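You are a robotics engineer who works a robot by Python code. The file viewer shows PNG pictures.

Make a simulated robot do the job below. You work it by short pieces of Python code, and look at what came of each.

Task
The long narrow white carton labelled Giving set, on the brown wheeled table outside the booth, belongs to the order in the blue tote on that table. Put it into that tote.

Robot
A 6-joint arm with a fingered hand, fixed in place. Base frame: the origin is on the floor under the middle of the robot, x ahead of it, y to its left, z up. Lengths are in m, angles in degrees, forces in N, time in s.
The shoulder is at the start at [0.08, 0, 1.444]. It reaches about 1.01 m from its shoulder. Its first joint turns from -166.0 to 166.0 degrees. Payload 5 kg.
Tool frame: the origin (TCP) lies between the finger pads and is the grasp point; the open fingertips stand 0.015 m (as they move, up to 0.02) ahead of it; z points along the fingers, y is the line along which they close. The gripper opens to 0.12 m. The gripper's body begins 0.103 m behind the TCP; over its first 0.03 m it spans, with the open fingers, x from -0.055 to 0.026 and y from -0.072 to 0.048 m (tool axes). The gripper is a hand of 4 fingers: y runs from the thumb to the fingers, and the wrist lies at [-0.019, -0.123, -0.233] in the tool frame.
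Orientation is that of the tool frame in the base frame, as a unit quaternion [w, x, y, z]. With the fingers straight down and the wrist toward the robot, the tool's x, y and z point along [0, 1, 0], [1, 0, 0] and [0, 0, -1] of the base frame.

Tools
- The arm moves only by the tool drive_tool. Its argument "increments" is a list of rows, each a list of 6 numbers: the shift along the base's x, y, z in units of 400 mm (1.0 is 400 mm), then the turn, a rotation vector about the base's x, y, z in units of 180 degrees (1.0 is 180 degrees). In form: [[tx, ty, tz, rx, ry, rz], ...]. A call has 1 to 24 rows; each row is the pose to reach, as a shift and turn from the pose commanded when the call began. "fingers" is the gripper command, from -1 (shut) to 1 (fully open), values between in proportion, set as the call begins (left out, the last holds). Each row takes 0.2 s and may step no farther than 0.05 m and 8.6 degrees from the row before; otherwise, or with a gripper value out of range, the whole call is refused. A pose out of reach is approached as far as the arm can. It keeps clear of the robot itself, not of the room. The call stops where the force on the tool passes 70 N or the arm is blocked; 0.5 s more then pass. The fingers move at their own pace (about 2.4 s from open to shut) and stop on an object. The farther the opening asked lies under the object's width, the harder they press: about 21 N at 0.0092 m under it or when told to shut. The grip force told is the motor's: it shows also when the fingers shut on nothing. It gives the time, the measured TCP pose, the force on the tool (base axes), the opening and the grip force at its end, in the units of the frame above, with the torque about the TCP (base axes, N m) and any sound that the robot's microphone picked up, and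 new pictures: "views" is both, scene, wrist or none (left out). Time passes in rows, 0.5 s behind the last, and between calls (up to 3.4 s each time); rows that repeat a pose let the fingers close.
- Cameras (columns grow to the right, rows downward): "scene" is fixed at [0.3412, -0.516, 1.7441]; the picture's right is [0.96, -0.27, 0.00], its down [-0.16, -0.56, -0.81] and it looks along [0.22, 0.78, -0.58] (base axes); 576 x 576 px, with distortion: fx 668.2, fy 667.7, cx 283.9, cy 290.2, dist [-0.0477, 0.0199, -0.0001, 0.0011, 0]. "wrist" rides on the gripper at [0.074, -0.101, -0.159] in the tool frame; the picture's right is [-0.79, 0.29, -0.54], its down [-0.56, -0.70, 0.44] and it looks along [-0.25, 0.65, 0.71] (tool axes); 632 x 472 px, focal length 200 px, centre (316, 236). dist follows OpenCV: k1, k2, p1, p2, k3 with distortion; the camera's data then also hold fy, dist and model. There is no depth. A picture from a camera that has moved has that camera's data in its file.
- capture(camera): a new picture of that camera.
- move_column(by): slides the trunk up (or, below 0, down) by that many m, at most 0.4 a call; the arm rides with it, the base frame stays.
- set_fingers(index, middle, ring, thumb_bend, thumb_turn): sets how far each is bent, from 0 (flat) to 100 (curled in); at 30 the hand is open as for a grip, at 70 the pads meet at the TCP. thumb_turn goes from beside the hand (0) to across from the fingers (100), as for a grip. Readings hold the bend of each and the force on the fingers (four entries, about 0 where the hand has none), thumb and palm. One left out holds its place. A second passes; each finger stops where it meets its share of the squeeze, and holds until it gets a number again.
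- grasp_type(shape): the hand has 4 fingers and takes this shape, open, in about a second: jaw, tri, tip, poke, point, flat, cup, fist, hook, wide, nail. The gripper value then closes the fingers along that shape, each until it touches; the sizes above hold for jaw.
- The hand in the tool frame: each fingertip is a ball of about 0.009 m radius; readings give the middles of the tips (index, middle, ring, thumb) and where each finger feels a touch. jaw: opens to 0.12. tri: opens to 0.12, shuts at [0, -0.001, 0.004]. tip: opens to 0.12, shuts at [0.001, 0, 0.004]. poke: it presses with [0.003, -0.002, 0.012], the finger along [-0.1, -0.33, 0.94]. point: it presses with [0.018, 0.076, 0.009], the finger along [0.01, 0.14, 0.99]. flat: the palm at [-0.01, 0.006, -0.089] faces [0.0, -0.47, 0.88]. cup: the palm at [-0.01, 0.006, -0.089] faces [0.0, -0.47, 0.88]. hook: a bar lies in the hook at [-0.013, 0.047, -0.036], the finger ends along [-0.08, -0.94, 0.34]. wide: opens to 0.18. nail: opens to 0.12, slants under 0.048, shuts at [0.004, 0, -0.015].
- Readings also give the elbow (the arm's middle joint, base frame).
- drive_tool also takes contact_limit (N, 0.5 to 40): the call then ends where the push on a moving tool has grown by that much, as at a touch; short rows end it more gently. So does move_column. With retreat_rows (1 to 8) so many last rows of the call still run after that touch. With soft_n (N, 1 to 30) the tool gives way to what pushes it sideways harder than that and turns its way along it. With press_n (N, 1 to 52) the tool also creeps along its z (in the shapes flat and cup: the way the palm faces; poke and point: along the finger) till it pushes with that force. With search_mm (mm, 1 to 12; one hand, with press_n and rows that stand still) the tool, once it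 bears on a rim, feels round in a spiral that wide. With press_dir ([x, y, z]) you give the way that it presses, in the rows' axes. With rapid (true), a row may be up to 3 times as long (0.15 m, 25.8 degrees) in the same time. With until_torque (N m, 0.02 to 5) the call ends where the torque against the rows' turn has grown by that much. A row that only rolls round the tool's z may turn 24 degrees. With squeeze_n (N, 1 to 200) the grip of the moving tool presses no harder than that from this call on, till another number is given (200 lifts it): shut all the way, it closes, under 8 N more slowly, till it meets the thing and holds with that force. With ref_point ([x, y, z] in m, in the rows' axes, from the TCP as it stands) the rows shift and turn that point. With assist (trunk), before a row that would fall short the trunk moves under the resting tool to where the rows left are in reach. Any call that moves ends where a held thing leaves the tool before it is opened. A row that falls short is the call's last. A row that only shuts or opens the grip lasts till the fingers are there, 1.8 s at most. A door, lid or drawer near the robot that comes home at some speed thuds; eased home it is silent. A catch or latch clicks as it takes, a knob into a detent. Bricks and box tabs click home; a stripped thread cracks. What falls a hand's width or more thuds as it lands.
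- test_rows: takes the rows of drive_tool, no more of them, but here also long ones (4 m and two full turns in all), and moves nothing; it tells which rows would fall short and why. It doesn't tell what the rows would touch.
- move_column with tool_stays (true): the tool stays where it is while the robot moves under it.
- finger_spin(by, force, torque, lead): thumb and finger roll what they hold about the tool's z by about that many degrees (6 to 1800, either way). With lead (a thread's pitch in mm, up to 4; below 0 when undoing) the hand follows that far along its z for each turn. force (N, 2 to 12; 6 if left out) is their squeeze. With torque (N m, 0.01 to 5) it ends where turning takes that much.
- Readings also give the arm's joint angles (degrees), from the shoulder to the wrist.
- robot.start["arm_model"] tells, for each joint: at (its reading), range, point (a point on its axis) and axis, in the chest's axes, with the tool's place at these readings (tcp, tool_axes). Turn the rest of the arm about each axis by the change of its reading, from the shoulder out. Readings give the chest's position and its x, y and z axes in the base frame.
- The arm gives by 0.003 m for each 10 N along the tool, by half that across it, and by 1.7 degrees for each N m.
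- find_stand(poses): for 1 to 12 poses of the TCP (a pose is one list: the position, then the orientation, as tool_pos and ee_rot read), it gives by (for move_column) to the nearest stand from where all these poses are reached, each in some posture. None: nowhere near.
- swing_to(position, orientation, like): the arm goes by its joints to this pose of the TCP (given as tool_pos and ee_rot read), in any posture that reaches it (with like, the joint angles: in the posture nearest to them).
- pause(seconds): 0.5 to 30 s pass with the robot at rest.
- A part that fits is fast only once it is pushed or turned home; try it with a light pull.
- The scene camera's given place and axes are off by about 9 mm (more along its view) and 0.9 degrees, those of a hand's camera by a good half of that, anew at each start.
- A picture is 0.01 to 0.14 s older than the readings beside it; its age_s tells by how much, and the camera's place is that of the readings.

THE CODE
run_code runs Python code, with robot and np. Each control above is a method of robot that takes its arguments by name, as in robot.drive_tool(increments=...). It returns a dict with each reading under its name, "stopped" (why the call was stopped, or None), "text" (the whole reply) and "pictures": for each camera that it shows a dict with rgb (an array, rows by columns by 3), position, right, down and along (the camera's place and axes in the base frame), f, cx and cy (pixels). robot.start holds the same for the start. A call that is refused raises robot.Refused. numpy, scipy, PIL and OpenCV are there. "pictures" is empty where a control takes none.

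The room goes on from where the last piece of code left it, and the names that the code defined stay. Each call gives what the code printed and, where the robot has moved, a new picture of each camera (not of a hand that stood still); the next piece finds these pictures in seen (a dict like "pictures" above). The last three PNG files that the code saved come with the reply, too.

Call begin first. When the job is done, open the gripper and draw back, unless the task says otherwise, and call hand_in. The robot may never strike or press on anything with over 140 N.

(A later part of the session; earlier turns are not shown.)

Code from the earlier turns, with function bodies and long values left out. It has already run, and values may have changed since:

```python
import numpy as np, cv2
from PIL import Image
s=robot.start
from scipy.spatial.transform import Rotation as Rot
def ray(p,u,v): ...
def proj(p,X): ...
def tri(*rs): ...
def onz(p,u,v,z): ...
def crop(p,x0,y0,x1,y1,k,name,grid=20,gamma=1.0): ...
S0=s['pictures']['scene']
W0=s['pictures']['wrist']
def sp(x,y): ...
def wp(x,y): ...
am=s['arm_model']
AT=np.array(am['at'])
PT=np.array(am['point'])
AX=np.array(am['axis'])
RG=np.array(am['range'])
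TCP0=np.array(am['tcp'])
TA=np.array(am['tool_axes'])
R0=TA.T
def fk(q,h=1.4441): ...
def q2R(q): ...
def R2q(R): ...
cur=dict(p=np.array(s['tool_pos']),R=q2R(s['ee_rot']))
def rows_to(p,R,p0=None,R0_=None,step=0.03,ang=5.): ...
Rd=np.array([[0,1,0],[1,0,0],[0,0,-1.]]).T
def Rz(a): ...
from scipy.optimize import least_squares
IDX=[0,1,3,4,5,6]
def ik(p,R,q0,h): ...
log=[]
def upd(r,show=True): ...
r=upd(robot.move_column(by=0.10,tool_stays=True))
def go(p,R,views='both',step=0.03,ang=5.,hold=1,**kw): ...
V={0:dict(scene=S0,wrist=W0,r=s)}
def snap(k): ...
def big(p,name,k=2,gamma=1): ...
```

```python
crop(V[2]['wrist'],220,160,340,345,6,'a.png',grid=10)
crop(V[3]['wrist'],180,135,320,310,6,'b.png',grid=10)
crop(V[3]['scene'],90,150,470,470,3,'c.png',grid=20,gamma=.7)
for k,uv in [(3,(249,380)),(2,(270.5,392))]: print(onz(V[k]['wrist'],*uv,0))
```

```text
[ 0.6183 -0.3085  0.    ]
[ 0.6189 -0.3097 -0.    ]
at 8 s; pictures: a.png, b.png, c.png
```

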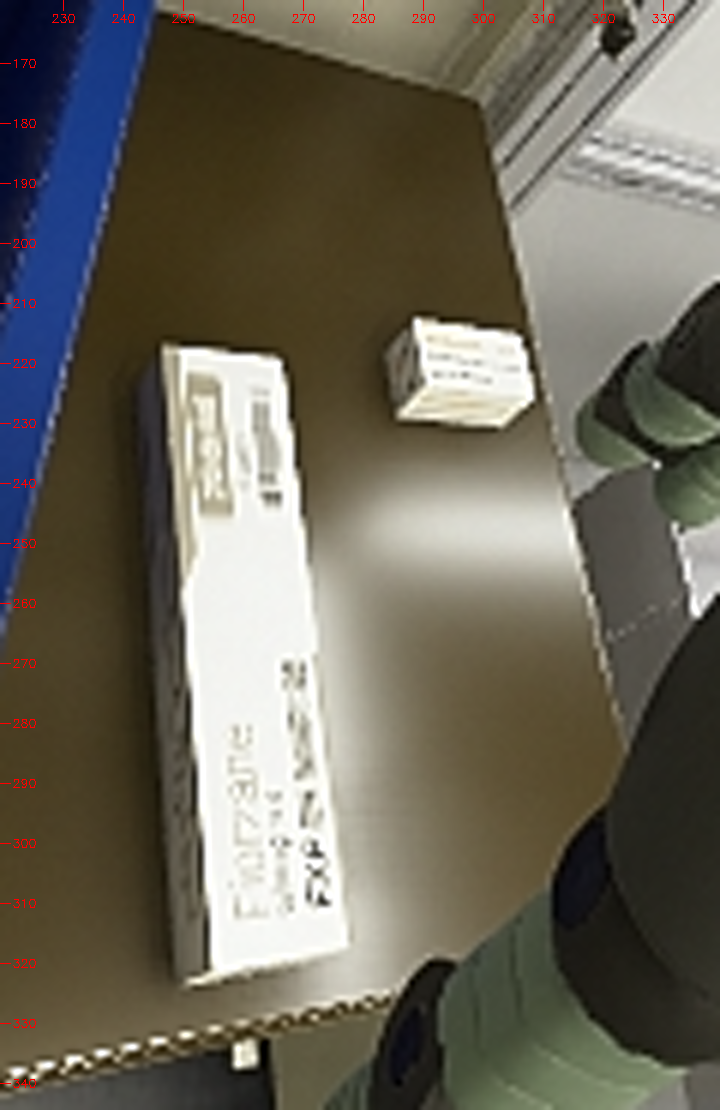

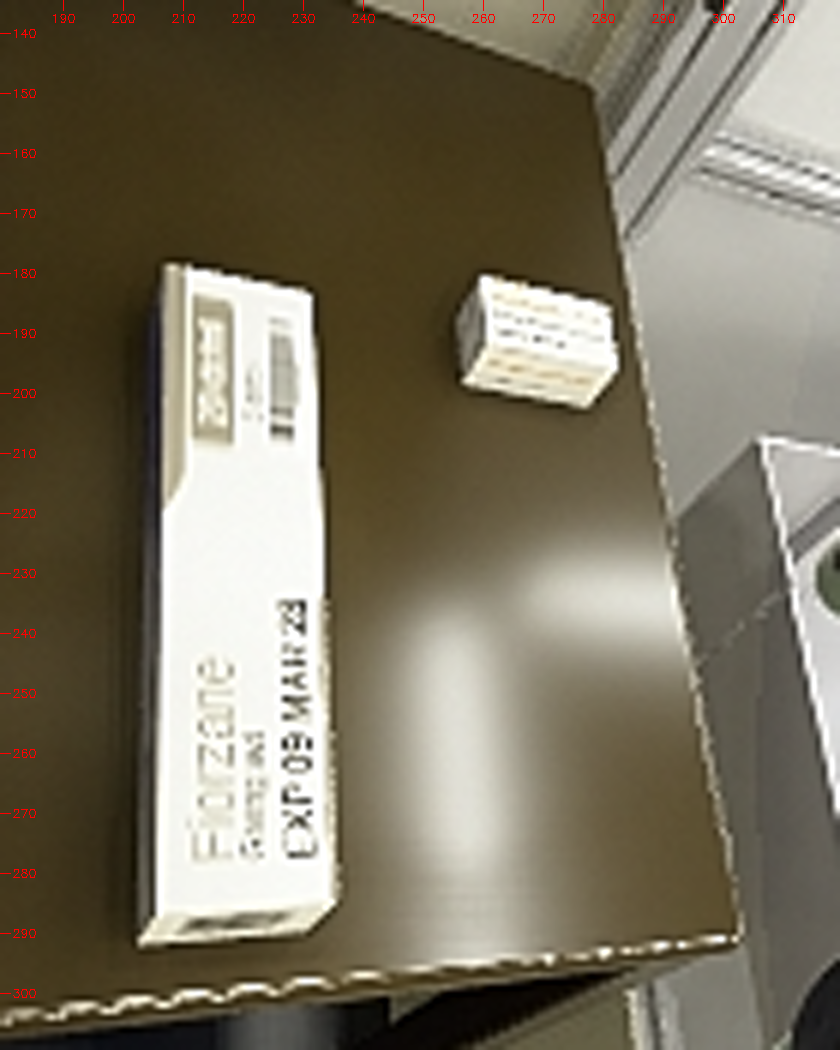

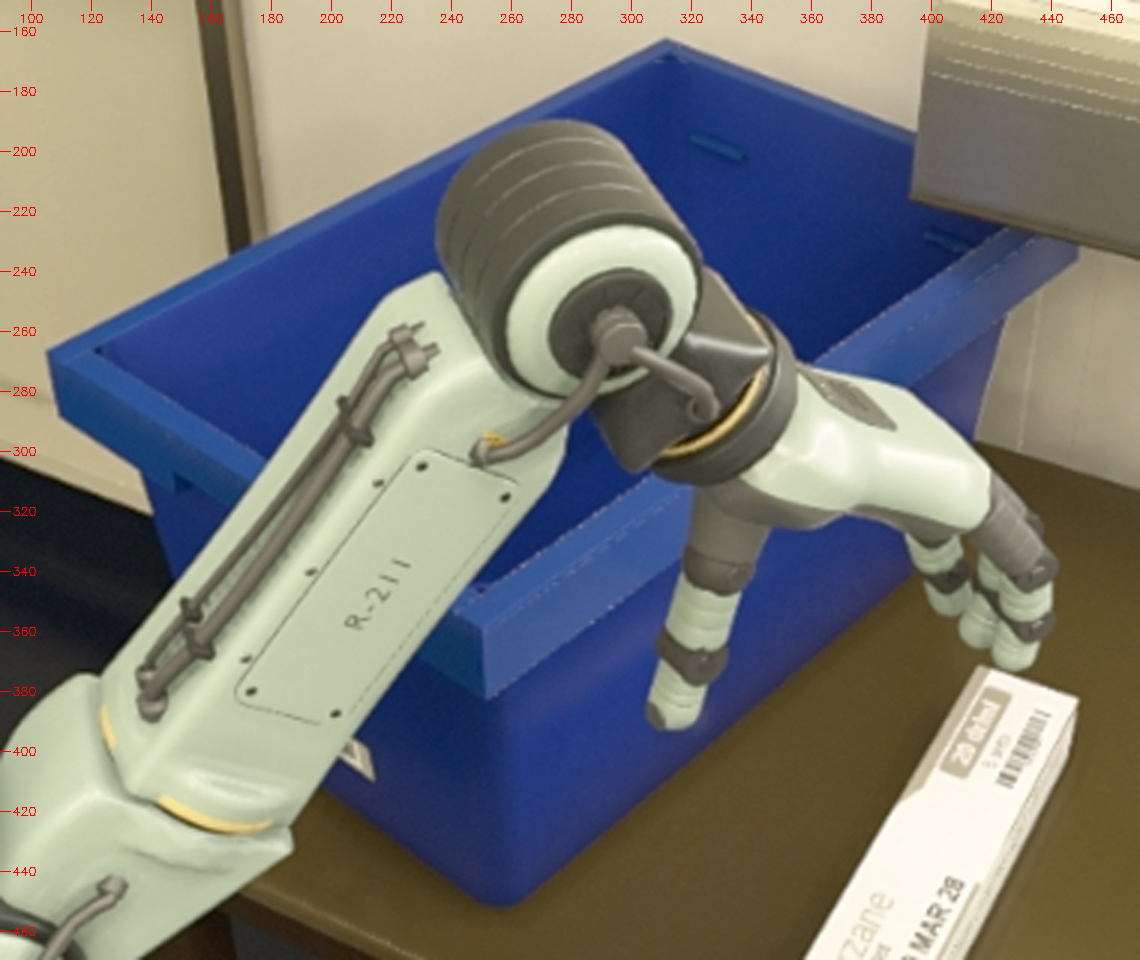

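```python
def h2(x,y): return ((x+.5)/2-.5,(y+.5)/2-.5)
obs=[]
def add(n,**kw):
    for k,uv in kw.items(): obs.append((n,k,np.array(uv,float)))
add('cFL',S=(416,371.3),W0=(243,245.7),W2=(246.4,216.8),W3=(206.8,178.5))
add('cFR',S=(449,382.5),W0=(263.3,243.5),W2=(266.8,218.8),W3=(231.5,182.5))
add('cNR',S=(384.5,504.5),W2=(277.7,317.3),W3=(235.8,284))
add('cNL',S=(346.3,488.5),W0=(270.5,357.5),W2=(254.5,321),W3=(205.7,286))
add('cNLb',S=(345.5,508),W0=(263.5,357.5),W2=(249.8,323.5),W3=(202.3,292.2))
add('cNRb',S=(382.3,524.3),W3=(230,290.3))
add('cFRb',S=(445.5,402))
add('tNR',S=(250.3,358),W1=h2(578,891),W0=h2(484,904),W2=h2(401,693),W3=h2(122,541))
add('tNL',S=(105.3,267.3))
add('tFL',S=(312,162.7),W1=h2(457,217))
add('tFR',W1=h2(679,380))
add('tNRb',S=(251.3,382),W3=h2(153,567))
add('fFL',S=(312.5,281),W0=(71.2,183.7),W1=h2(434,393),W2=h2(224,281),W3=h2(100,171))
add('fFR',W1=h2(566,468),W2=h2(428,355),W0=h2(394,410))
add('fNR',W1=h2(450,758),W0=h2(362,775))
add('hL',S=(393.5,216),W0=(236.7,160.5),W2=h2(493,234),W3=h2(351,58))
add('hR',W0=h2(727,358),W2=h2(730,331),W3=h2(671,236))
add('tabFR',W0=(287.5,182),W2=(299.5,176),W3=(278,148.7))
add('tabNR',W3=(302.8,291),W1=h2(729,786))
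add('sFL',S=(505.8,388),W0=(283.5,229.3),W2=(288.5,212.5),W3=(259.7,180.3))
add('sFR',S=(549.3,402.5),W0=(302,228),W2=(306.3,214.8),W3=(281.3,184.7))
add('sNRb',S=(538.5,435),W2=(303,230.5),W3=(277.3,202.5))
add('sNLb',S=(495,420),W2=(285.5,229),W3=(256.5,198.5),W0=(283.3,246.3))
def tipw(r,i): return np.array(r['tool_pos'])+q2R(r['ee_rot'])@np.array(r['fingertips'][i])
known={'k0':tipw(V[0]['r'],3),'k1':tipw(V[0]['r'],2),'k2':tipw(V[3]['r'],3),'k3':tipw(V[3]['r'],2)}
add('k0',S=(290.5,235));add('k1',S=(386.9,231.7));add('k2',S=(314.7,385.3));add('k3',S=(428,366.3))
print({k:proj(S0,v) for k,v in known.items()})
def adj(p,e):
    M=np.stack([p['right'],p['down'],p['along']],1);U,_,Vt=np.linalg.svd(M);M=U@Vt
    M2=M@Rot.from_rotvec(e[3:]).as_matrix();q=dict(p)
    q['position']=np.array(p['position'])+M@e[:3];q['right'],q['down'],q['along']=M2.T
    return q
free=['fFL','fFR','fNR','hL','hR','tabFR','tabNR','sFL','sFR','sNRb','sNLb']
def cams(x):
    d={'S':adj(S0,x[:6])}
    for k in V: d['W%s'%k]=adj(V[k]['wrist'],x[6:12])
    return d
def pts(x):
    P=dict(known)
    cx,cy,a,L,W,H,zt=x[12:19];u=np.array([np.cos(a),np.sin(a),0]);v=np.array([-u[1],u[0],0]);c=np.array([cx,cy,zt])
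    for n,(i,j) in dict(FL=(1,1),FR=(1,-1),NR=(-1,-1),NL=(-1,1)).items():
        P['c'+n+'b']=c+u*i*L/2+v*j*W/2;P['c'+n]=P['c'+n+'b']+[0,0,H]
    cx,cy,a,L,W,zr,hb=x[19:26];u=np.array([np.cos(a),np.sin(a),0]);v=np.array([-u[1],u[0],0]);c=np.array([cx,cy,zr])
    for n,(i,j) in dict(FL=(1,1),FR=(1,-1),NR=(-1,-1),NL=(-1,1)).items():
        P['t'+n]=c+u*i*L/2+v*j*W/2;P['t'+n+'b']=P['t'+n]-[0,0,hb]
    for i,n in enumerate(free): P[n]=x[26+3*i:29+3*i]
    return P
def res(x):
    C=cams(x);P=pts(x);o=[]
    for n,k,uv in obs: o+=list((proj(C[k],P[n])[0]-uv)/(1.5 if n[0] in 'kf' else 0.7))
    return np.r_[o,x[:3]/0.007,x[3:6]/0.011,x[6:9]/0.004,x[9:12]/0.006]
C0=cams(np.zeros(12))
x0=np.r_[np.zeros(12),0.78,0.245,0.785,0.33,0.068,0.05,0.76,0.65,0.55,0.55,0.57,0.36,1.06,0.04,np.concatenate([tri(*[ray(C0[k],*uv) for m,k,uv in obs if m==n])[0] for n in free])]
sol=least_squares(res,x0,loss='soft_l1');X=sol.x
print('cam',X[:12]);print('carton',X[12:19],np.degrees(X[14]));print('tote',X[19:26],np.degrees(X[21]))
C=cams(X);P=pts(X)
for n in P: print(n,P[n],[(k,np.round(proj(C[k],P[n])[0]-uv,1).tolist()) for m,k,uv in obs if m==n])
```

```text
{'k0': array([[286.6201, 240.8494]]), 'k1': array([[382.5516, 238.8259]]), 'k2': array([[311.2381, 390.7774]]), 'k3': array([[423.815 , 373.8223]])}
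cam [ 0.002  -0.0005 -0.0016 -0.0104 -0.0084  0.0039  0.0026 -0.0062 -0.0094
 -0.0083  0.0072 -0.0153]
carton [0.7736 0.237  0.7796 0.3315 0.0695 0.0555 0.7483] 44.66741752086673
tote [0.643  0.5513 0.5608 0.5888 0.3765 1.0559 0.0497] 32.13084279531434
k0 [0.5783 0.3027 1.225 ] [('S', [0.2, -0.8])]
k1 [0.7172 0.2671 1.2263] [('S', [-0.3, 0.1])]
k2 [0.5325 0.0362 1.1778] [('S', [0.8, -1.5])]
k3 [0.6755 0.0252 1.1789] [('S', [-0.1, 0.3])]
cFLb [0.867  0.3783 0.7483] []
cFL [0.867  0.3783 0.8038] [('S', [0.4, -0.1]), ('W0', [-0.5, -0.3]), ('W2', [-0.2, 0.1]), ('W3', [0.4, -0.3])]
cFRb [0.9159 0.3289 0.7483] [('S', [-0.1, 0.3])]
cFR [0.9159 0.3289 0.8038] [('S', [0.1, 0.3]), ('W0', [-0.3, -0.5]), ('W2', [-1.0, 0.5]), ('W3', [-0.3, 0.8])]
cNRb [0.6801 0.0958 0.7483] [('S', [-0.4, 0.1]), ('W3', [0.5, -1.0])]
cNR [0.6801 0.0958 0.8038] [('S', [0.1, 0.2]), ('W2', [0.3, -0.3]), ('W3', [-0.1, 0.3])]
cNLb [0.6313 0.1452 0.7483] [('S', [-0.3, -0.3]), ('W0', [0.2, 0.2]), ('W2', [-1.4, 0.2]), ('W3', [0.1, -0.6])]
cNL [0.6313 0.1452 0.8038] [('S', [0.4, -0.6]), ('W0', [0.8, 0.3]), ('W2', [0.2, 0.3]), ('W3', [0.0, 0.3])]
tFL [0.7922 0.8673 1.0559] [('S', [-0.5, 0.1]), ('W1', [0.3, 0.2])]
tFLb [0.7922 0.8673 1.0062] []
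tFR [0.9924 0.5484 1.0559] [('W1', [1.0, -0.5])]
tFRb [0.9924 0.5484 1.0062] []
tNR [0.4938 0.2353 1.0559] [('S', [-0.1, 0.6]), ('W1', [0.5, 0.2]), ('W0', [-0.1, -0.2]), ('W2', [-0.8, 0.5]), ('W3', [0.1, -0.4])]
tNRb [0.4938 0.2353 1.0062] [('S', [0.1, 0.1]), ('W3', [-0.0, -0.2])]
tNL [0.2936 0.5541 1.0559] [('S', [-0.0, -0.0])]
tNLb [0.2936 0.5541 1.0062] []
fFL [0.7773 0.7939 0.7651] [('S', [0.3, -0.0]), ('W0', [-0.6, -0.1]), ('W1', [0.3, 0.2]), ('W2', [0.2, 0.6]), ('W3', [0.1, -0.2])]
fFR [0.9196 0.5643 0.7701] [('W1', [0.3, -1.0]), ('W2', [-1.0, 0.3]), ('W0', [0.7, 0.3])]
fNR [0.5095 0.3016 0.7425] [('W1', [-0.1, -0.2]), ('W0', [0.2, 0.2])]
hL [0.8261 0.4716 1.1239] [('S', [0.2, -0.3]), ('W0', [0.3, 0.3]), ('W2', [-1.1, -0.1]), ('W3', [0.1, 0.1])]
hR [1.0905 0.2133 1.1215] [('W0', [-0.4, 0.5]), ('W2', [-0.2, -0.2]), ('W3', [0.8, -0.2])]
tabFR [1.3082 0.384  0.7474] [('W0', [-0.1, 0.1]), ('W2', [-0.2, 0.1]), ('W3', [0.3, -0.2])]
tabNR [ 0.822  -0.0886  0.7507] [('W3', [-0.6, 0.9]), ('W1', [1.1, -0.6])]
sFL [1.0235 0.2907 0.7952] [('S', [0.0, 0.0]), ('W0', [0.4, -0.1]), ('W2', [-0.3, 0.1]), ('W3', [-0.1, -0.1])]
sFR [1.0838 0.2299 0.7968] [('S', [0.1, -0.2]), ('W0', [0.2, -0.3]), ('W2', [-0.1, 0.3]), ('W3', [-0.4, 0.3])]
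sNRb [1.0481 0.1947 0.7511] [('S', [-0.2, 0.2]), ('W2', [-0.1, -0.0]), ('W3', [0.4, -0.5])]
sNLb [0.9864 0.2535 0.7522] [('S', [-0.1, -0.1]), ('W2', [-0.1, 0.1]), ('W3', [0.4, 0.1]), ('W0', [-0.2, -0.1])]
at 8 s; pictures: none, as the robot has not moved
```

```python
SC=C['S']
def unit(v): return np.array(v,float)/np.linalg.norm(v)
# forearm frame (after j5): origin at wrist, a = along forearm, b = wrist axis, c = a x b
a5=unit(AX[4]);b5=unit(AX[5]-a5*(AX[5]@a5));c5=np.cross(a5,b5)
def fore(q,h,loc):
    _,_,fr=fk(q,h);R,t=fr[4]
    loc=np.atleast_2d(loc)
    return (PT[5]+loc@np.stack([a5,b5,c5]))@R.T+t
def overlay(k,name,box,K=3,hb=0.04,hc=0.04):
    r=V[k]['r'];q=r['joint angles'];h=r['chest position'][2]
    x0,y0,x1,y1=box
    im=cv2.resize(V[k]['scene']['rgb'][y0:y1,x0:x1],None,fx=K,fy=K,interpolation=cv2.INTER_CUBIC).copy()
    def line(Xs,col):
        uv=(proj(SC,Xs)-[x0-.5,y0-.5])*K
        cv2.polylines(im,[np.int32(np.round(uv))],False,col,1,cv2.LINE_AA)
    line(fore(q,h,[[0,0,0],[-0.34,0,0]]),(255,0,0))
    for s_ in [-0.06,-0.14,-0.22]:
        line(fore(q,h,[[s_,hb,hc],[s_,-hb,hc],[s_,-hb,-hc],[s_,hb,-hc],[s_,hb,hc]]),(255,0,255))
    th=np.linspace(0,2*np.pi,30)
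    for b in [-0.04,0.04]: line(fore(q,h,np.stack([0.04*np.cos(th),th*0+b,0.04*np.sin(th)],1)),(255,255,0))
    Pp,Rr,_=fk(q,h);print(Pp-np.array(r['tool_pos']))
    cam=Pp+Rr@np.array([0.074,-0.101,-0.159]);line(np.array([cam,Pp]),(0,255,255))
    Image.fromarray(im).save(name)
overlay(0,'a.png',(60,30,420,400));overlay(3,'b.png',(0,170,460,540));overlay(1,'c.png',(0,10,400,400))
def tc(Xs):
    Xs=np.atleast_2d(Xs);a=X[21];d=Xs[:,:2]-X[19:21]
    return np.stack([d@[np.cos(a),np.sin(a)],d@[-np.sin(a),np.cos(a)],Xs[:,2]],1)
print('inner NR',tc(onz(SC,250.3,346,1.056)),'inner NL',tc(onz(SC,122,266,1.056)),'inner FL',tc(onz(SC,313,168.5,1.056)))
print([tc(onz(C['W1'],*h2(*a),0.758)) for a in [(434,393),(566,468),(450,758),(197,695)]])
print('ribs',tc(tri(ray(C['W1'],*h2(440,797)),ray(C['W0'],*h2(275,885)))[0]),tc(tri(ray(C['W1'],*h2(497,807)),ray(C['W0'],*h2(373,853)))[0]))
```

```text
[-0.0009 -0.0002 -0.0005]
[0.0002 0.001  0.0024]
[-0.0002  0.0022 -0.0001]
inner NR [[-0.2733 -0.1677  1.056 ]] inner NL [[-0.2711  0.1682  1.056 ]] inner FL [[0.2732 0.1656 1.056 ]]
[array([[0.2481, 0.1364, 0.758 ]]), array([[ 0.2447, -0.1395,  0.758 ]]), array([[-0.2459, -0.1372,  0.758 ]]), array([[-0.245 ,  0.1389,  0.758 ]])]
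ribs [[-0.2638 -0.0832  0.9938]] [[-0.2645 -0.1331  0.9908]]
at 8 s; pictures: a.png, b.png, c.png
```

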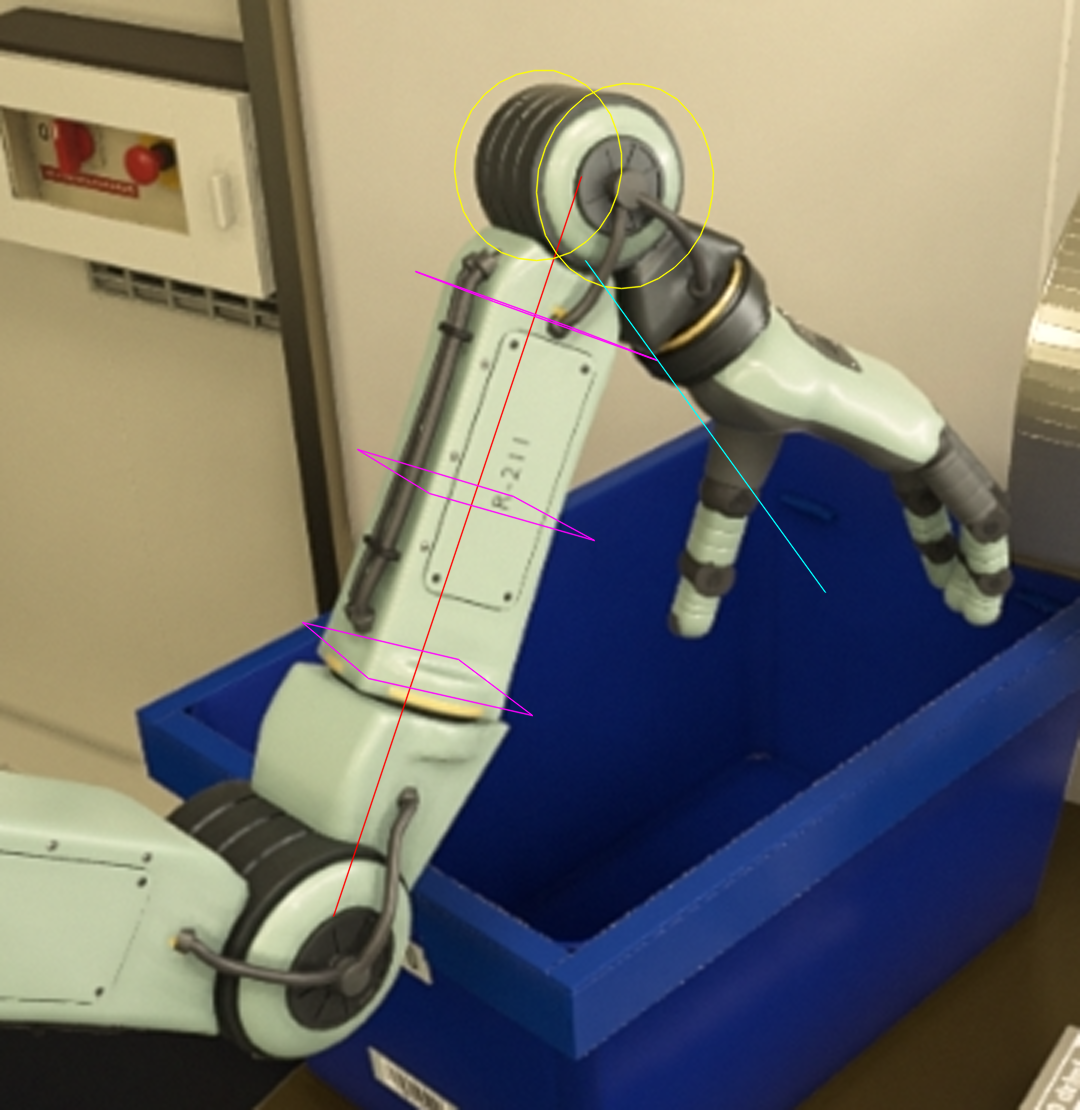

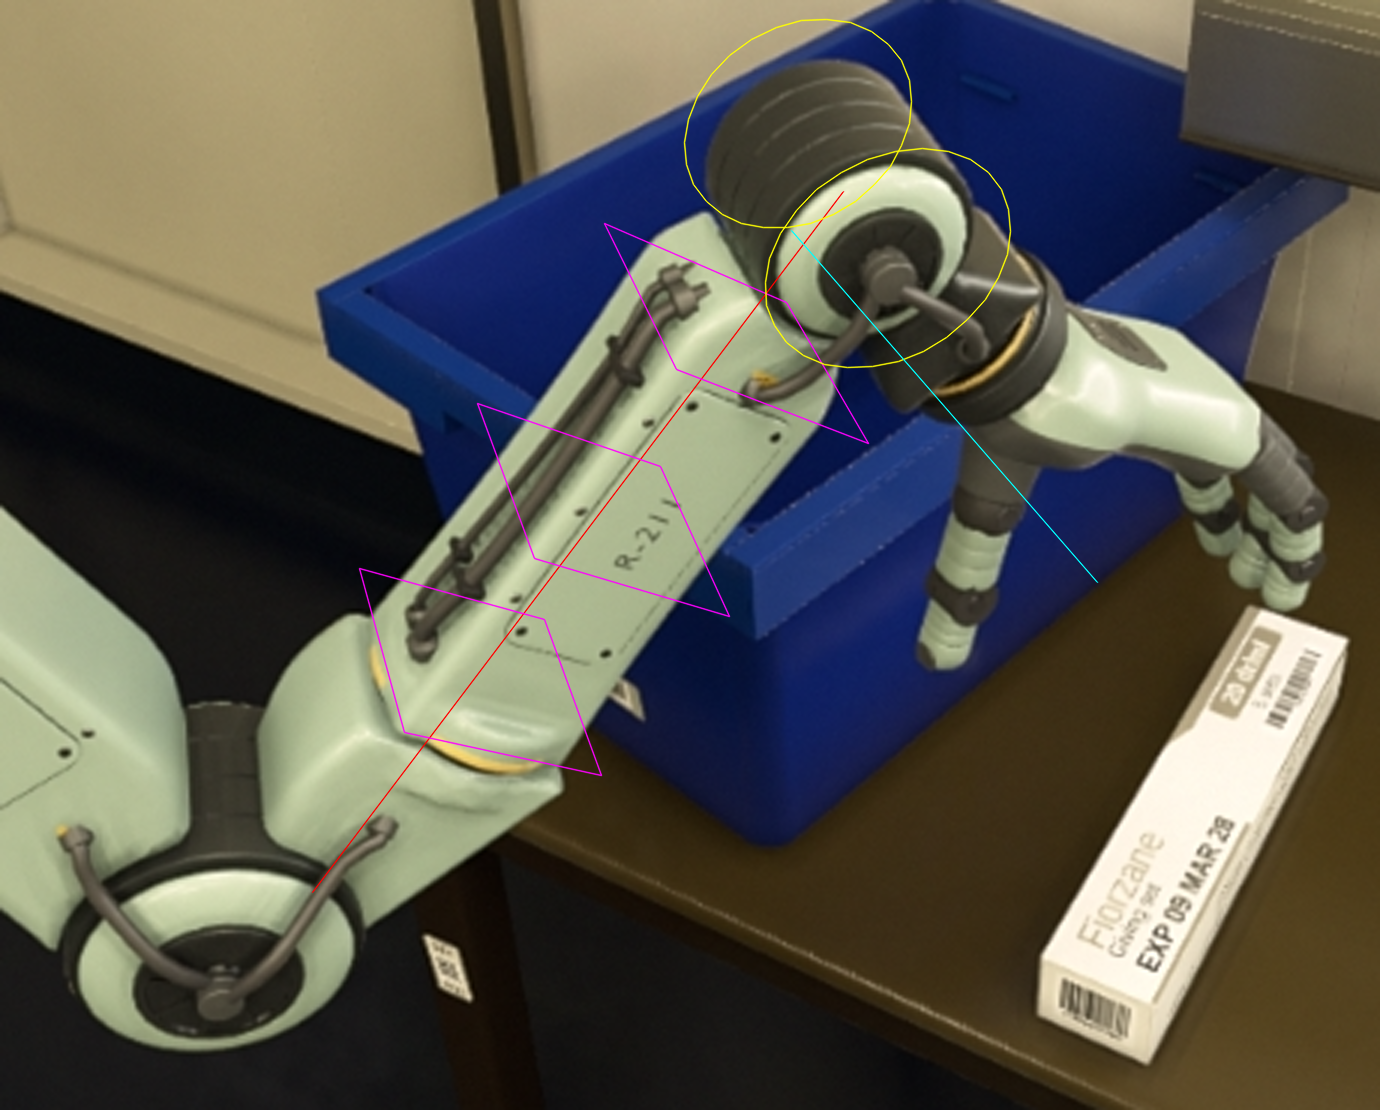

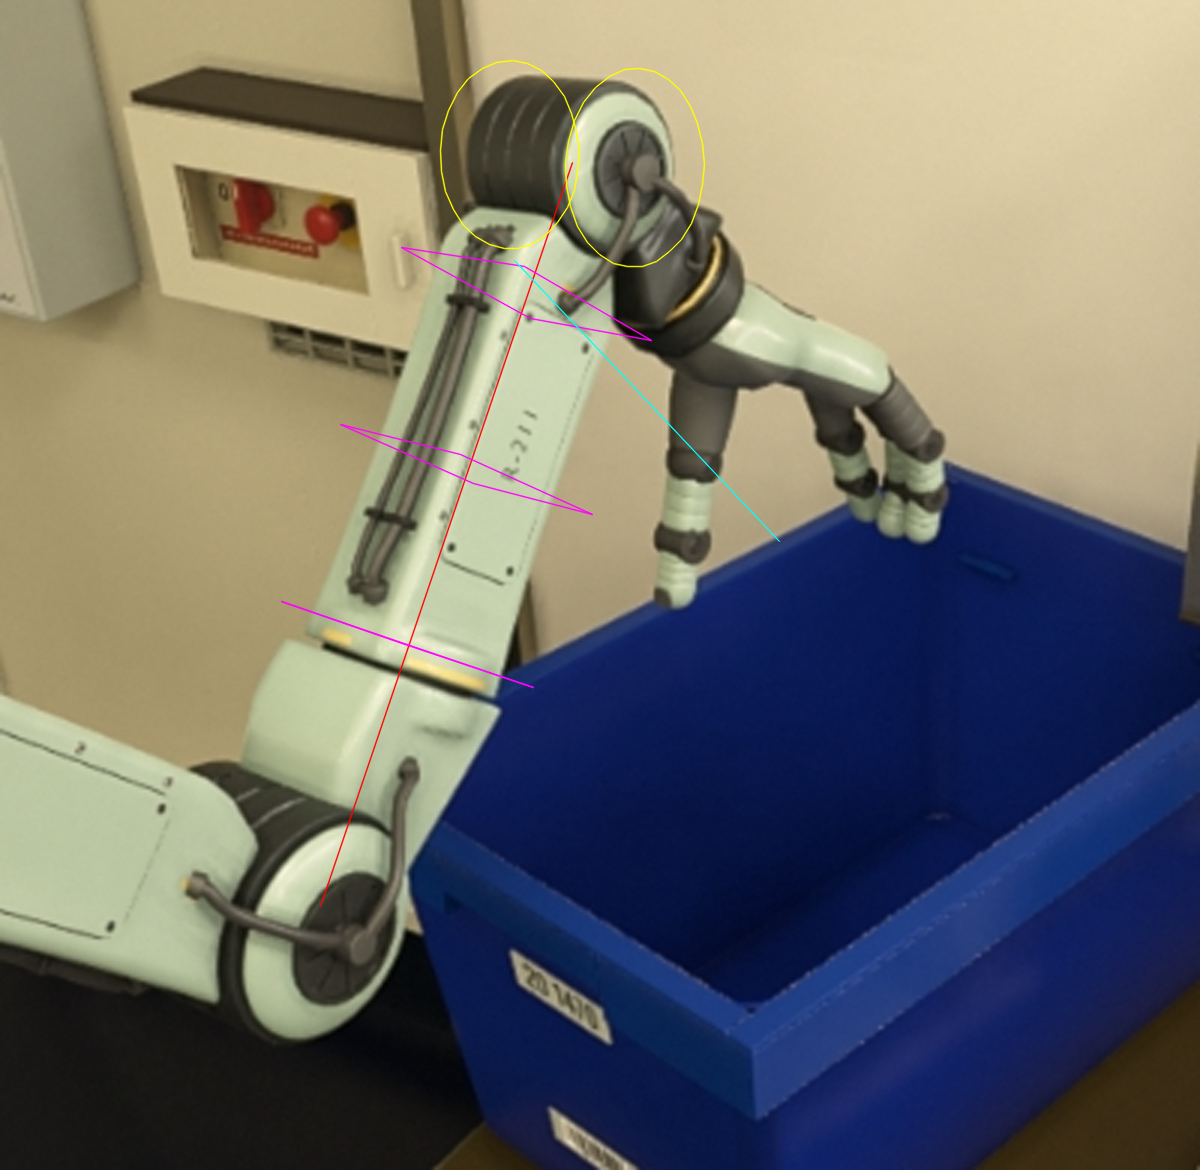

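```python
TC=X[19:21].copy();TA_=X[21];ZR=1.056;ZF=0.755;ZT=0.749
tu=np.array([np.cos(TA_),np.sin(TA_),0]);tv=np.array([-tu[1],tu[0],0])
CC=np.array([X[12],X[13],ZT+0.0277]);CA=X[14];CD=np.array([0.3315,0.0695,0.0555])
def sdbox(p,c,hh):
    d=np.abs(p-c)-hh
    return np.linalg.norm(np.maximum(d,0),axis=1)+np.minimum(d.max(1),0)
def sd_tote(Xs):
    p=tc(Xs);a=np.abs(p);a[:,2]=p[:,2]
    d=[sdbox(a,[0.283,0,1.031],[0.012,0.189,0.025]),sdbox(a,[0,0.177,1.031],[0.295,0.012,0.025])]
    zz=np.clip((p[:,2]-ZF)/(ZR-ZF),0,1)
    b=a.copy();b[:,0]-=0.247+0.024*zz;d.append(sdbox(b,[0.002,0,0.9],[0.004,0.17,0.15]))
    b=a.copy();b[:,1]-=0.139+0.027*zz;d.append(sdbox(b,[0,0.002,0.9],[0.275,0.004,0.15]))
    return np.min(d,0)
wn=unit([0.699,0.715,0]);wt=np.array([wn[1],-wn[0],0]);hL=np.array([0.8261,0.4716,1.124])
def sd_hood(Xs):
    d=Xs-hL;p=np.stack([d@wn,d@wt,d[:,2]],1)
    return sdbox(p,[0.10,0.185,0.4],[0.16,0.19,0.4])
def sd_table(Xs):
    d=Xs-np.array([0.822,-0.0886,ZT]);p=np.stack([d@wn,d@wt,d[:,2]],1)
    return sdbox(p,[0.34,-0.38,-0.04],[0.34,0.38,0.04])
FS=[];
for s_ in np.linspace(-0.24,-0.035,22):
    for i in(-1,1):
        for j in(-1,1): FS.append([s_,i*0.019,j*0.019,0.015])
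    FS.append([s_,0,0,0.034])
for b in(-0.012,0,0.012):FS.append([0,b,0,0.038])
for b in(-0.04,0.04):FS.append([0,b,0,0.014])
FS=np.array(FS)
wr=np.array([-0.019,-0.123,-0.233]);fa=np.array([0,0.602,0.798])
HS=[[*(wr+fa*t),0.038] for t in(0.04,0.06,0.08,0.1)]+[[*(wr+fa*t+[dx,0,0]),0.025] for t in(0.13,0.16,0.19) for dx in(-0.018,0.02)]+[[0.074,-0.101,-0.159,0.03],[0.04,-0.095,-0.17,0.025]]
HS+=[[0,-0.066,z,0.017] for z in(-0.12,-0.09,-0.06,-0.03)]+[[x,y,z,0.014] for x in(-0.045,0.014) for y,z in((0.04,-0.08),(0.065,-0.05),(0.074,-0.025))]
HS=np.array(HS)
TIP=np.array([[0,-0.07,0.002,0.01],[0.008,0.069,0.004,.01],[-0.036,0.07,0,.01]])
def body(q,h):
    Pp,Rr,fr=fk(q,h)
    F=np.c_[fore(q,h,FS[:,:3]),FS[:,3]]
    H=np.c_[HS[:,:3]@Rr.T+Pp,HS[:,3]]
    R1,t1=fr[1];R3,t3=fr[3]
    el=R1@PT[3]+t1;sh=R1@PT[1]+t1;ud=R1@unit(PT[2]-PT[1])
    U=[[*(sh+ud*t),0.055] for t in np.linspace(0.1,0.36,8)]+[[*(el+R1@AX[3]*b),0.052] for b in(-0.02,0.02)]+[[*(R3@(PT[4]-a5*t)+t3),0.047] for t in(0,0.03,0.06)]
    return F,H,np.array(U),Pp,Rr
def clear(q,h):
    F,H,U,Pp,Rr=body(q,h);o={}
    for n,B in(('fore',F),('hand',H),('upper',U)):
        o[n]=round(float(np.min(np.min([sd_tote(B[:,:3]),sd_hood(B[:,:3]),sd_table(B[:,:3])],0)-B[:,3])),4)
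    return o
def Rx(a): return Rot.from_euler('x',a,degrees=True).as_matrix()
def Ry(a): return Rot.from_euler('y',a,degrees=True).as_matrix()
# tool in carton frame (x long axis to far end, y left, z up)
def grasp(opt,roll,pitch,off,dz):
    B=np.array([[1,0,0],[0,-1,0],[0,0,-1.]]).T if opt=='A' else np.array([[-1,0,0],[0,1,0],[0,0,-1.]]).T
    sg=1 if opt=='A' else -1
    return np.array([off,0,dz]),Rx(sg*roll)@B@Ry(pitch)
def wristh(p,R,j4):
    w=p+R@wr;hz=np.hypot(w[0]-0.08,w[1])
    q=np.array([0,45,0,j4,0,0,0.]);_,_,fr=fk(q,0);L=np.linalg.norm(fr[4][0]@PT[5]+fr[4][1]-fr[1][0]@PT[1]-fr[1][1])
    return w[2]+np.sqrt(max(L*L-hz*hz,0)),hz,w
for opt in 'AB':
  for roll in(0,10,15,20):
    for pitch in(-20,0,20):
        gp,gR=grasp(opt,roll,pitch,0,0.003);Rc=Rz(np.degrees(CA));p=CC+Rc@gp;R=Rc@gR
        h,hz,w=wristh(p,R,30)
        q,e=ik(p,R,[-20,55,0,30,0,-40,80 if opt=='A' else -80],h)
        print(opt,roll,pitch,w,round(h,3),np.round(q),round(e,4),clear(q,h))
```

```text
A 0 -20 [0.7311 0.368  1.0051] 1.005 [ -29.   79.    0.   24.  -43. -106.   57.] 0.0 {'fore': -0.0282, 'hand': 0.0117, 'upper': -0.0249}
A 0 0 [0.6736 0.3112 1.0127] 1.331 [-28.  51.   0.  31. -37. -73.  82.] 0.0 {'fore': -0.0249, 'hand': 0.0217, 'upper': -0.0099}
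A 0 20 [0.6178 0.2559 0.9921] 1.434 [-25.  40.   0.  30. -41. -47. 100.] 0.0 {'fore': -0.0075, 'hand': 0.0248, 'upper': 0.0559}
A 10 -20 [0.7599 0.3388 1.0231] 1.023 [ -26.   85.    0.   12.  -32. -101.   58.] 0.0048 {'fore': -0.0107, 'hand': 0.0231, 'upper': -0.0179}
A 10 0 [0.7034 0.2811 1.0305] 1.318 [-24.  53.   0.  30. -26. -75.  74.] 0.0 {'fore': 0.0041, 'hand': 0.0285, 'upper': 0.0007}
A 10 20 [0.645  0.2284 1.0103] 1.433 [-22.  41.   0.  30. -26. -48.  89.] 0.0 {'fore': 0.0229, 'hand': 0.0118, 'upper': 0.059}
A 15 -20 [0.7751 0.3235 1.0293] 1.029 [ -25.   85.    0.   12.  -28. -101.   57.] 0.0091 {'fore': 0.0015, 'hand': 0.0172, 'upper': -0.0072}
A 15 0 [0.719  0.2653 1.0366] 1.304 [-22.  55.   0.  30. -21. -78.  71.] 0.0 {'fore': 0.0194, 'hand': 0.0217, 'upper': 0.0116}
A 15 20 [0.6594 0.2139 1.0167] 1.428 [-20.  43.   0.  30. -18. -49.  84.] 0.0 {'fore': 0.0406, 'hand': 0.0054, 'upper': 0.0624}
A 20 -20 [0.7905 0.3079 1.0336] 1.034 [ -23.   85.    0.   12.  -23. -101.   55.] 0.0138 {'fore': 0.0158, 'hand': 0.0115, 'upper': 0.0043}
A 20 0 [0.7348 0.2492 1.0407] 1.284 [-21.  57.   0.  30. -16. -81.  68.] 0.0 {'fore': 0.034, 'hand': 0.0149, 'upper': 0.0247}
A 20 20 [0.674  0.199  1.0214] 1.419 [-18.  44.   0.  30. -11. -52.  79.] 0.0 {'fore': 0.0573, 'hand': -0.001, 'upper': 0.0669}
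B 0 -20 [0.8161 0.1061 1.0051] 1.005 [  -8.   77.    0.   28.   43. -109. -120.] 0.0 {'fore': 0.1583, 'hand': 0.0354, 'upper': 0.1131}
B 0 0 [0.8736 0.1629 1.0127] 1.013 [ -11.   85.    0.   12.   33. -107. -115.] 0.0366 {'fore': 0.1222, 'hand': 0.0344, 'upper': 0.0827}
B 0 20 [0.9294 0.2181 0.9921] 0.992 [ -14.   87.    0.   12.   27. -113. -106.] 0.0814 {'fore': 0.1043, 'hand': 0.0254, 'upper': 0.0671}
B 10 -20 [0.7872 0.1353 1.0231] 1.201 [ -11.   63.    0.   30.   32.  -94. -130.] 0.0 {'fore': 0.1144, 'hand': 0.0223, 'upper': 0.0978}
B 10 0 [0.8438 0.193  1.0305] 1.031 [ -14.   85.    0.   12.   24. -105. -116.] 0.0226 {'fore': 0.0985, 'hand': 0.0239, 'upper': 0.0647}
B 10 20 [0.9022 0.2457 1.0103] 1.01 [ -16.   86.    0.   12.   18. -110. -106.] 0.0679 {'fore': 0.0813, 'hand': 0.0137, 'upper': 0.0507}
B 15 -20 [0.7721 0.1506 1.0293] 1.25 [ -12.   59.    0.   30.   28.  -88. -132.] 0.0 {'fore': 0.1007, 'hand': 0.0156, 'upper': 0.0936}
B 15 0 [0.8282 0.2088 1.0366] 1.037 [ -16.   85.    0.   12.   20. -103. -116.] 0.0158 {'fore': 0.0865, 'hand': 0.0186, 'upper': 0.0557}
B 15 20 [0.8878 0.2602 1.0167] 1.017 [ -18.   86.    0.   12.   14. -109. -106.] 0.0615 {'fore': 0.0701, 'hand': 0.0078, 'upper': 0.0429}
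B 20 -20 [0.7567 0.1662 1.0336] 1.288 [ -14.   56.    0.   30.   24.  -82. -133.] 0.0 {'fore': 0.0883, 'hand': 0.009, 'upper': 0.0817}
B 20 0 [0.8123 0.2249 1.0407] 1.041 [ -17.   85.    0.   12.   15. -102. -115.] 0.0093 {'fore': 0.0743, 'hand': 0.0131, 'upper': 0.0469}
B 20 20 [0.8731 0.2751 1.0214] 1.021 [ -19.   86.    0.   12.   10. -108. -105.] 0.0553 {'fore': 0.0592, 'hand': 0.0018, 'upper': 0.0356}
at 8 s; pictures: none, as the robot has not moved
```

```python
from scipy.optimize import minimize, differential_evolution
CORN=np.array([[i,j,k] for i in(-1,1) for j in(-1,1) for k in(-1,1)])*CD/2
def ik_an(p,R,h):
    # position of wrist by first three joints, then wrist
    w=p+R@wr_m;d=w-np.array([0.0799,0.0009,h+0.0001]);az=np.degrees(np.arctan2(d[1],d[0]));r_=np.hypot(d[0],d[1]);D=np.linalg.norm(d)
    cb=(D*D-L1*L1-L2*L2)/(2*L1*L2)
    if cb>1: return None
    b=np.arccos(cb);e1=np.arctan2(d[2],r_)-np.arctan2(L2*np.sin(b),L1+L2*np.cos(b))
    q=np.array([AT[0]-(az-az0),AT[1]+np.degrees(e1-e10),0,AT[3]+np.degrees(b-b0),AT[4],AT[5],AT[6]])
    R3=fk(q,h)[2][3][0]
    M=R3.T@R@R0.T
    # M = Ra5(d5) Rb(d6) Ra7(d7)
    a7=unit(AX[6]);t=M@a7
    ang=np.arccos(np.clip(t@a5,-1,1));ang0=np.arccos(a7@a5)
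    q[5]=AT[5]-np.degrees(ang-ang0)
    R6=Rot.from_rotvec(unit(AX[5])*np.radians(q[5]-AT[5])).as_matrix();t0=R6@a7
    pa=t0-a5*(t0@a5);pb=t-a5*(t@a5);d5=np.arctan2(np.cross(pa,pb)@a5,pa@pb);q[4]=AT[4]+np.degrees(d5)
    R7=(Rot.from_rotvec(a5*d5).as_matrix()@R6).T@M;q[6]=AT[6]+np.degrees(Rot.from_matrix(R7).as_rotvec()@a7)
    q[6]=(q[6]+180)%360-180
    return q
wr_m=R0.T@(PT[5]-TCP0);v1=PT[3]-PT[1];v2=PT[5]-PT[3];L1=np.linalg.norm(v1);L2=np.linalg.norm(v2)
az0=np.degrees(np.arctan2((v1+v2)[1],(v1+v2)[0]));e10=np.arcsin(v1[2]/L1);b0=np.arcsin(v2[2]/L2)-e10
print(wr_m,ik_an(cur['p'],cur['R'],cur['h']),cur['q'])
def hfor(p,R,j4):
    w=p+R@wr_m;b=b0+np.radians(j4-AT[3]);D2=L1*L1+L2*L2+2*L1*L2*np.cos(b);r2=(w[0]-0.0799)**2+(w[1]-0.0009)**2
    return w[2]+np.sqrt(max(D2-r2,0))
def place(g,u,v,yaw,roll,pitch,gap=0):
    Rc=Rz(np.degrees(TA_)+yaw)@Ry(pitch)@Rx(roll)
    c=np.r_[TC,0]+tu*u+tv*v;c[2]=ZF+gap-(CORN@Rc.T)[:,2].min()
    return c+Rc@g[0],Rc@g[1],c,Rc
def evalp(g,x,roll,pitch,j4=24):
    p,R,c,Rc=place(g,x[0],x[1],x[2],roll,pitch)
    h=min(hfor(p,R,j4),1.55);q=ik_an(p,R,h)
    if q is None: return -1,None
    cl=clear(q,h);cc=sd_tote(CORN@Rc.T+c).min()
    inside=np.abs(tc(CORN@Rc.T+c))[:,:2].max(0);cc=min(cc,0.247-inside[0],0.139-inside[1])
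    return min(min(cl.values()),cc+0.008),(np.round(q),round(h,3),cl,round(cc,3))
import time;t0=time.time()
for opt,gr,gpitch,pr in [('A',15,0,10),('A',10,10,15),('A',10,20,15),('A',15,10,10),('B',0,-20,20),('B',10,-20,15),('B',10,-15,15)]:
  for pp in(0,6):
    g=grasp(opt,gr,gpitch,-0.0,0.003);roll=pr if opt=='A' else -pr
    best=None
    for x0 in([-0.05,0,0],[-0.03,0.03,-15],[-0.03,-0.03,15]):
        r=minimize(lambda x:-evalp(g,x*[0.03,0.03,10],roll,pp)[0],np.array(x0)/[0.03,0.03,10],method='Nelder-Mead',options=dict(maxfev=120,initial_simplex=np.array(x0)/[0.03,0.03,10]+np.r_[np.zeros((1,3)),np.eye(3)]))
        if best is None or r.fun<best.fun: best=r
    x=best.x*[0.03,0.03,10];print(opt,gr,gpitch,pr,pp,x,evalp(g,x,roll,pp))
print(time.time()-t0)
```

```text
[-0.0195 -0.1229 -0.233 ] [  -0.9152   17.9309    0.      123.489     5.781  -104.7957   -5.8683] [  -1.1   18.1    0.   123.7    5.6 -105.    -5.7]
A 15 0 10 0 [-0.097  -0.0211 34.3445] (-0.0016, (array([-45.,  52.,   0.,  24., -12., -72.,  71.]), np.float64(1.394), {'fore': -0.0016, 'hand': 0.0144, 'upper': 0.0229}, np.float64(-0.009)))
A 15 0 10 6 [-0.0537  0.0083  8.369 ] (-0.0469, (array([ -47.,   77.,    0.,   24.,  -12., -108.,   93.]), np.float64(1.096), {'fore': -0.0379, 'hand': 0.0354, 'upper': -0.0469}, np.float64(0.022)))
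A 10 10 15 0 [-0.0866 -0.0365 22.5736] (-0.0019, (array([-43.,  47.,   0.,  24., -12., -61.,  88.]), np.float64(1.446), {'fore': -0.0019, 'hand': -0.0008, 'upper': 0.0496}, np.float64(-0.008)))
A 10 10 15 6 [-0.075  -0.0212 27.6435] (0.0132, (array([-44.,  54.,   0.,  24., -12., -73.,  82.]), np.float64(1.393), {'fore': 0.0132, 'hand': 0.016, 'upper': 0.0283}, np.float64(0.005)))
A 10 20 15 0 [-0.0463 -0.0428 27.8975] (-0.0108, (array([-41.,  47.,   0.,  24.,  -9., -52.,  86.]), np.float64(1.433), {'fore': -0.0108, 'hand': -0.0086, 'upper': 0.0385}, np.float64(-0.017)))
A 10 20 15 6 [-0.0708 -0.0238 28.0452] (0.0102, (array([-44.,  48.,   0.,  24., -11., -59.,  88.]), np.float64(1.452), {'fore': 0.0102, 'hand': 0.0128, 'upper': 0.0557}, np.float64(0.003)))
A 15 10 10 0 [-0.0801 -0.0236 31.5077] (-0.0038, (array([-43.,  48.,   0.,  24., -10., -61.,  79.]), np.float64(1.429), {'fore': -0.0038, 'hand': 0.0103, 'upper': 0.0394}, np.float64(-0.004)))
A 15 10 10 6 [-0.08   -0.0163 31.5345] (0.012, (array([-45.,  53.,   0.,  24., -12., -71.,  79.]), np.float64(1.4), {'fore': 0.012, 'hand': 0.0204, 'upper': 0.0308}, np.float64(0.004)))
B 0 -20 20 0 [ -0.0719  -0.0598 -16.298 ] (0.0, (array([-40.,  47.,   0.,  24.,  13., -49., -82.]), np.float64(1.444), {'fore': 0.0, 'hand': 0.022, 'upper': 0.0459}, np.float64(-0.008)))
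B 0 -20 20 6 [ -0.066   -0.0385 -17.7982] (0.0168, (array([-41.,  52.,   0.,  24.,  13., -59., -77.]), np.float64(1.407), {'fore': 0.0168, 'hand': 0.0438, 'upper': 0.0324}, np.float64(0.01)))
B 10 -20 15 0 [-0.078  -0.0804 -8.0504] (0.0011, (array([-39.,  47.,   0.,  24.,  11., -52., -90.]), np.float64(1.446), {'fore': 0.0011, 'hand': 0.0028, 'upper': 0.0464}, np.float64(-0.005)))
B 10 -20 15 6 [-0.0704 -0.0622 -1.3865] (0.0164, (array([-40.,  53.,   0.,  24.,  13., -65., -95.]), np.float64(1.4), {'fore': 0.0164, 'hand': 0.0208, 'upper': 0.0288}, np.float64(0.009)))
B 10 -15 15 0 [-0.0845 -0.0766  0.4894] (0.0031, (array([-39.,  49.,   0.,  24.,  13., -60., -97.]), np.float64(1.425), {'fore': 0.0031, 'hand': 0.005, 'upper': 0.0352}, np.float64(-0.004)))
B 10 -15 15 6 [-0.0738 -0.0695 -0.4278] (np.float64(0.012806448082626314), (array([-39.,  56.,   0.,  24.,  12., -72., -93.]), np.float64(1.367), {'fore': 0.0129, 'hand': 0.0138, 'upper': 0.0144}, np.float64(0.005)))
9.544027090072632
at 8 s; pictures: none, as the robot has not moved
```

```python
def best_place(g,roll,pp,j4):
    best=None
    for x0 in([-0.06,-0.04,-10],[-0.05,-0.03,5]):
        r=minimize(lambda x:-evalp(g,x*[0.03,0.03,10],roll,pp,j4)[0],np.array(x0)/[0.03,0.03,10],method='Nelder-Mead',options=dict(maxfev=120,initial_simplex=np.array(x0)/[0.03,0.03,10]+np.r_[np.zeros((1,3)),np.eye(3)*.7]))
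        if best is None or r.fun<best.fun: best=r
    x=best.x*[0.03,0.03,10];return x,evalp(g,x,roll,pp,j4)
for gr,gpitch,off in[(0,-20,0),(0,-15,-0.02),(5,-12,-0.03),(5,-10,-0.05),(5,-15,-0.02)]:
    g=grasp('B',gr,gpitch,off,0.008);Rc=Rz(np.degrees(CA));p=CC+Rc@g[0];R=Rc@g[1];h=hfor(p,R,30);q=ik_an(p,R,h)
    print('GRASP',gr,gpitch,off,round(h,3),None if q is None else (np.round(q),clear(q,h)))
    for pp,j4 in[(0,24),(0,16),(5,24),(5,16),(8,20)]:
        x,e=best_place(g,-(24-gr),pp,j4);print('   ',pp,j4,x,e)
```

```text
GRASP 0 -20 0 1.01 (array([  -8.,   77.,    0.,   28.,   43., -109., -120.]), {'fore': 0.1568, 'hand': 0.0404, 'upper': 0.1116})
    0 24 [ -0.0758  -0.0617 -12.0266] (0.0079, (array([-41.,  48.,   0.,  24.,   9., -52., -84.]), np.float64(1.446), {'fore': 0.0079, 'hand': 0.0249, 'upper': 0.0493}, np.float64(0.0)))
    0 16 [-0.063  -0.0648 -6.9061] (0.0186, (array([-40.,  53.,   0.,  16.,  12., -50., -92.]), np.float64(1.433), {'fore': 0.0186, 'hand': 0.0202, 'upper': 0.0498}, np.float64(0.012)))
    5 24 [-0.0664 -0.0601 -2.1446] (0.0205, (array([-40.,  53.,   0.,  24.,  13., -64., -94.]), np.float64(1.406), {'fore': 0.0205, 'hand': 0.0249, 'upper': 0.0332}, np.float64(0.013)))
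    5 16 [-0.0548 -0.0513 -3.6017] (0.0315, (array([-41.,  58.,   0.,  16.,  13., -61., -93.]), np.float64(1.388), {'fore': 0.0315, 'hand': 0.0339, 'upper': 0.0389}, np.float64(0.024)))
    8 20 [-0.0571 -0.0557 -3.5841] (0.0298, (array([-40.,  59.,   0.,  20.,  13., -68., -92.]), np.float64(1.369), {'fore': 0.0298, 'hand': 0.0301, 'upper': 0.0298}, np.float64(0.022)))
GRASP 0 -15 -0.02 1.015 (array([  -8.,   77.,    0.,   28.,   41., -113., -118.]), {'fore': 0.1558, 'hand': 0.0423, 'upper': 0.1105})
    0 24 [-0.0751 -0.0685 -2.8686] (0.0112, (array([-40.,  48.,   0.,  24.,  13., -58., -93.]), np.float64(1.45), {'fore': 0.0112, 'hand': 0.0168, 'upper': 0.0517}, np.float64(0.004)))
    0 16 [-0.0615 -0.0604 -6.6179] (0.0221, (array([-41.,  53.,   0.,  16.,  12., -54., -88.]), np.float64(1.433), {'fore': 0.0221, 'hand': 0.0269, 'upper': 0.0515}, np.float64(0.016)))
    5 24 [-0.0638 -0.0549 -2.3016] (0.0234, (array([-40.,  54.,   0.,  24.,  13., -68., -90.]), np.float64(1.402), {'fore': 0.0234, 'hand': 0.0314, 'upper': 0.0334}, np.float64(0.015)))
    5 16 [-0.0524 -0.0507 -2.4847] (0.0344, (array([-41.,  59.,   0.,  16.,  13., -66., -91.]), np.float64(1.385), {'fore': 0.0344, 'hand': 0.0356, 'upper': 0.0401}, np.float64(0.027)))
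    8 20 [-0.0554 -0.0559 -3.545 ] (np.float64(0.03155268788135012), (array([-40.,  59.,   0.,  20.,  13., -73., -88.]), np.float64(1.367), {'fore': 0.0328, 'hand': 0.0316, 'upper': 0.0316}, np.float64(0.024)))
GRASP 5 -12 -0.03 1.137 (array([ -10.,   68.,    0.,   30.,   34., -106., -122.]), {'fore': 0.13, 'hand': 0.0367, 'upper': 0.1})
    0 24 [-0.0683 -0.0716 -4.588 ] (0.011, (array([-40.,  49.,   0.,  24.,  13., -61., -89.]), np.float64(1.436), {'fore': 0.011, 'hand': 0.0147, 'upper': 0.0437}, np.float64(0.01)))
    0 16 [-0.0596 -0.0617 -5.1533] (0.0218, (array([-40.,  54.,   0.,  16.,  13., -58., -88.]), np.float64(1.426), {'fore': 0.0218, 'hand': 0.025, 'upper': 0.0482}, np.float64(0.018)))
    5 24 [-0.0639 -0.0586 -0.9302] (0.0228, (array([-40.,  54.,   0.,  24.,  13., -72., -90.]), np.float64(1.398), {'fore': 0.0228, 'hand': 0.0266, 'upper': 0.0313}, np.float64(0.015)))
    5 16 [-0.0533 -0.0515 -1.7456] (0.0339, (array([-41.,  59.,   0.,  16.,  13., -68., -90.]), np.float64(1.382), {'fore': 0.0339, 'hand': 0.0343, 'upper': 0.0388}, np.float64(0.026)))
    8 20 [-0.0564 -0.0571 -3.3835] (0.0302, (array([-40.,  60.,   0.,  20.,  13., -75., -87.]), np.float64(1.364), {'fore': 0.032, 'hand': 0.0303, 'upper': 0.0302}, np.float64(0.022)))
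GRASP 5 -10 -0.05 1.19 (array([  -9.,   64.,    0.,   30.,   32., -104., -124.]), {'fore': 0.13, 'hand': 0.0374, 'upper': 0.1068})
    0 24 [-0.056  -0.0731 -5.812 ] (0.0118, (array([-40.,  49.,   0.,  24.,  12., -63., -86.]), np.float64(1.436), {'fore': 0.0118, 'hand': 0.016, 'upper': 0.044}, np.float64(0.007)))
    0 16 [-0.0522 -0.0602 -7.1256] (0.0228, (array([-41.,  53.,   0.,  16.,  12., -58., -85.]), np.float64(1.434), {'fore': 0.0228, 'hand': 0.0269, 'upper': 0.0525}, np.float64(0.017)))
    5 24 [-0.0585 -0.0608 -5.6871] (0.0267, (array([-40.,  53.,   0.,  24.,  13., -71., -84.]), np.float64(1.414), {'fore': 0.0267, 'hand': 0.0294, 'upper': 0.0398}, np.float64(0.019)))
    5 16 [-0.0487 -0.0498 -3.5177] (0.0374, (array([-41.,  58.,   0.,  16.,  13., -68., -87.]), np.float64(1.399), {'fore': 0.0374, 'hand': 0.0384, 'upper': 0.0466}, np.float64(0.03)))
    8 20 [-0.0507 -0.0508 -2.7282] (0.0363, (array([-41.,  59.,   0.,  20.,  13., -76., -86.]), np.float64(1.378), {'fore': 0.0363, 'hand': 0.0375, 'upper': 0.037}, np.float64(0.028)))
GRASP 5 -15 -0.02 1.146 (array([  -9.,   67.,    0.,   30.,   35., -104., -124.]), {'fore': 0.1298, 'hand': 0.0357, 'upper': 0.1012})
    0 24 [-0.0758 -0.0698 -2.0971] (0.0096, (array([-40.,  48.,   0.,  24.,  14., -58., -94.]), np.float64(1.45), {'fore': 0.0096, 'hand': 0.0143, 'upper': 0.0511}, np.float64(0.004)))
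    0 16 [-0.0627 -0.0581 -6.4895] (0.0206, (array([-41.,  53.,   0.,  16.,  12., -54., -88.]), np.float64(1.433), {'fore': 0.0206, 'hand': 0.0258, 'upper': 0.051}, np.float64(0.015)))
    5 24 [-0.0647 -0.0608 -0.7699] (0.0222, (array([-40.,  53.,   0.,  24.,  13., -69., -93.]), np.float64(1.403), {'fore': 0.0222, 'hand': 0.024, 'upper': 0.0331}, np.float64(0.014)))
    5 16 [-0.0525 -0.0513 -5.0099] (0.0331, (array([-41.,  59.,   0.,  16.,  13., -65., -88.]), np.float64(1.384), {'fore': 0.0331, 'hand': 0.0354, 'upper': 0.039}, np.float64(0.025)))
    8 20 [-0.0558 -0.0561 -3.8344] (0.0304, (array([-40.,  59.,   0.,  20.,  13., -73., -88.]), np.float64(1.367), {'fore': 0.0314, 'hand': 0.0306, 'upper': 0.0304}, np.float64(0.023)))
at 8 s; pictures: none, as the robot has not moved
```

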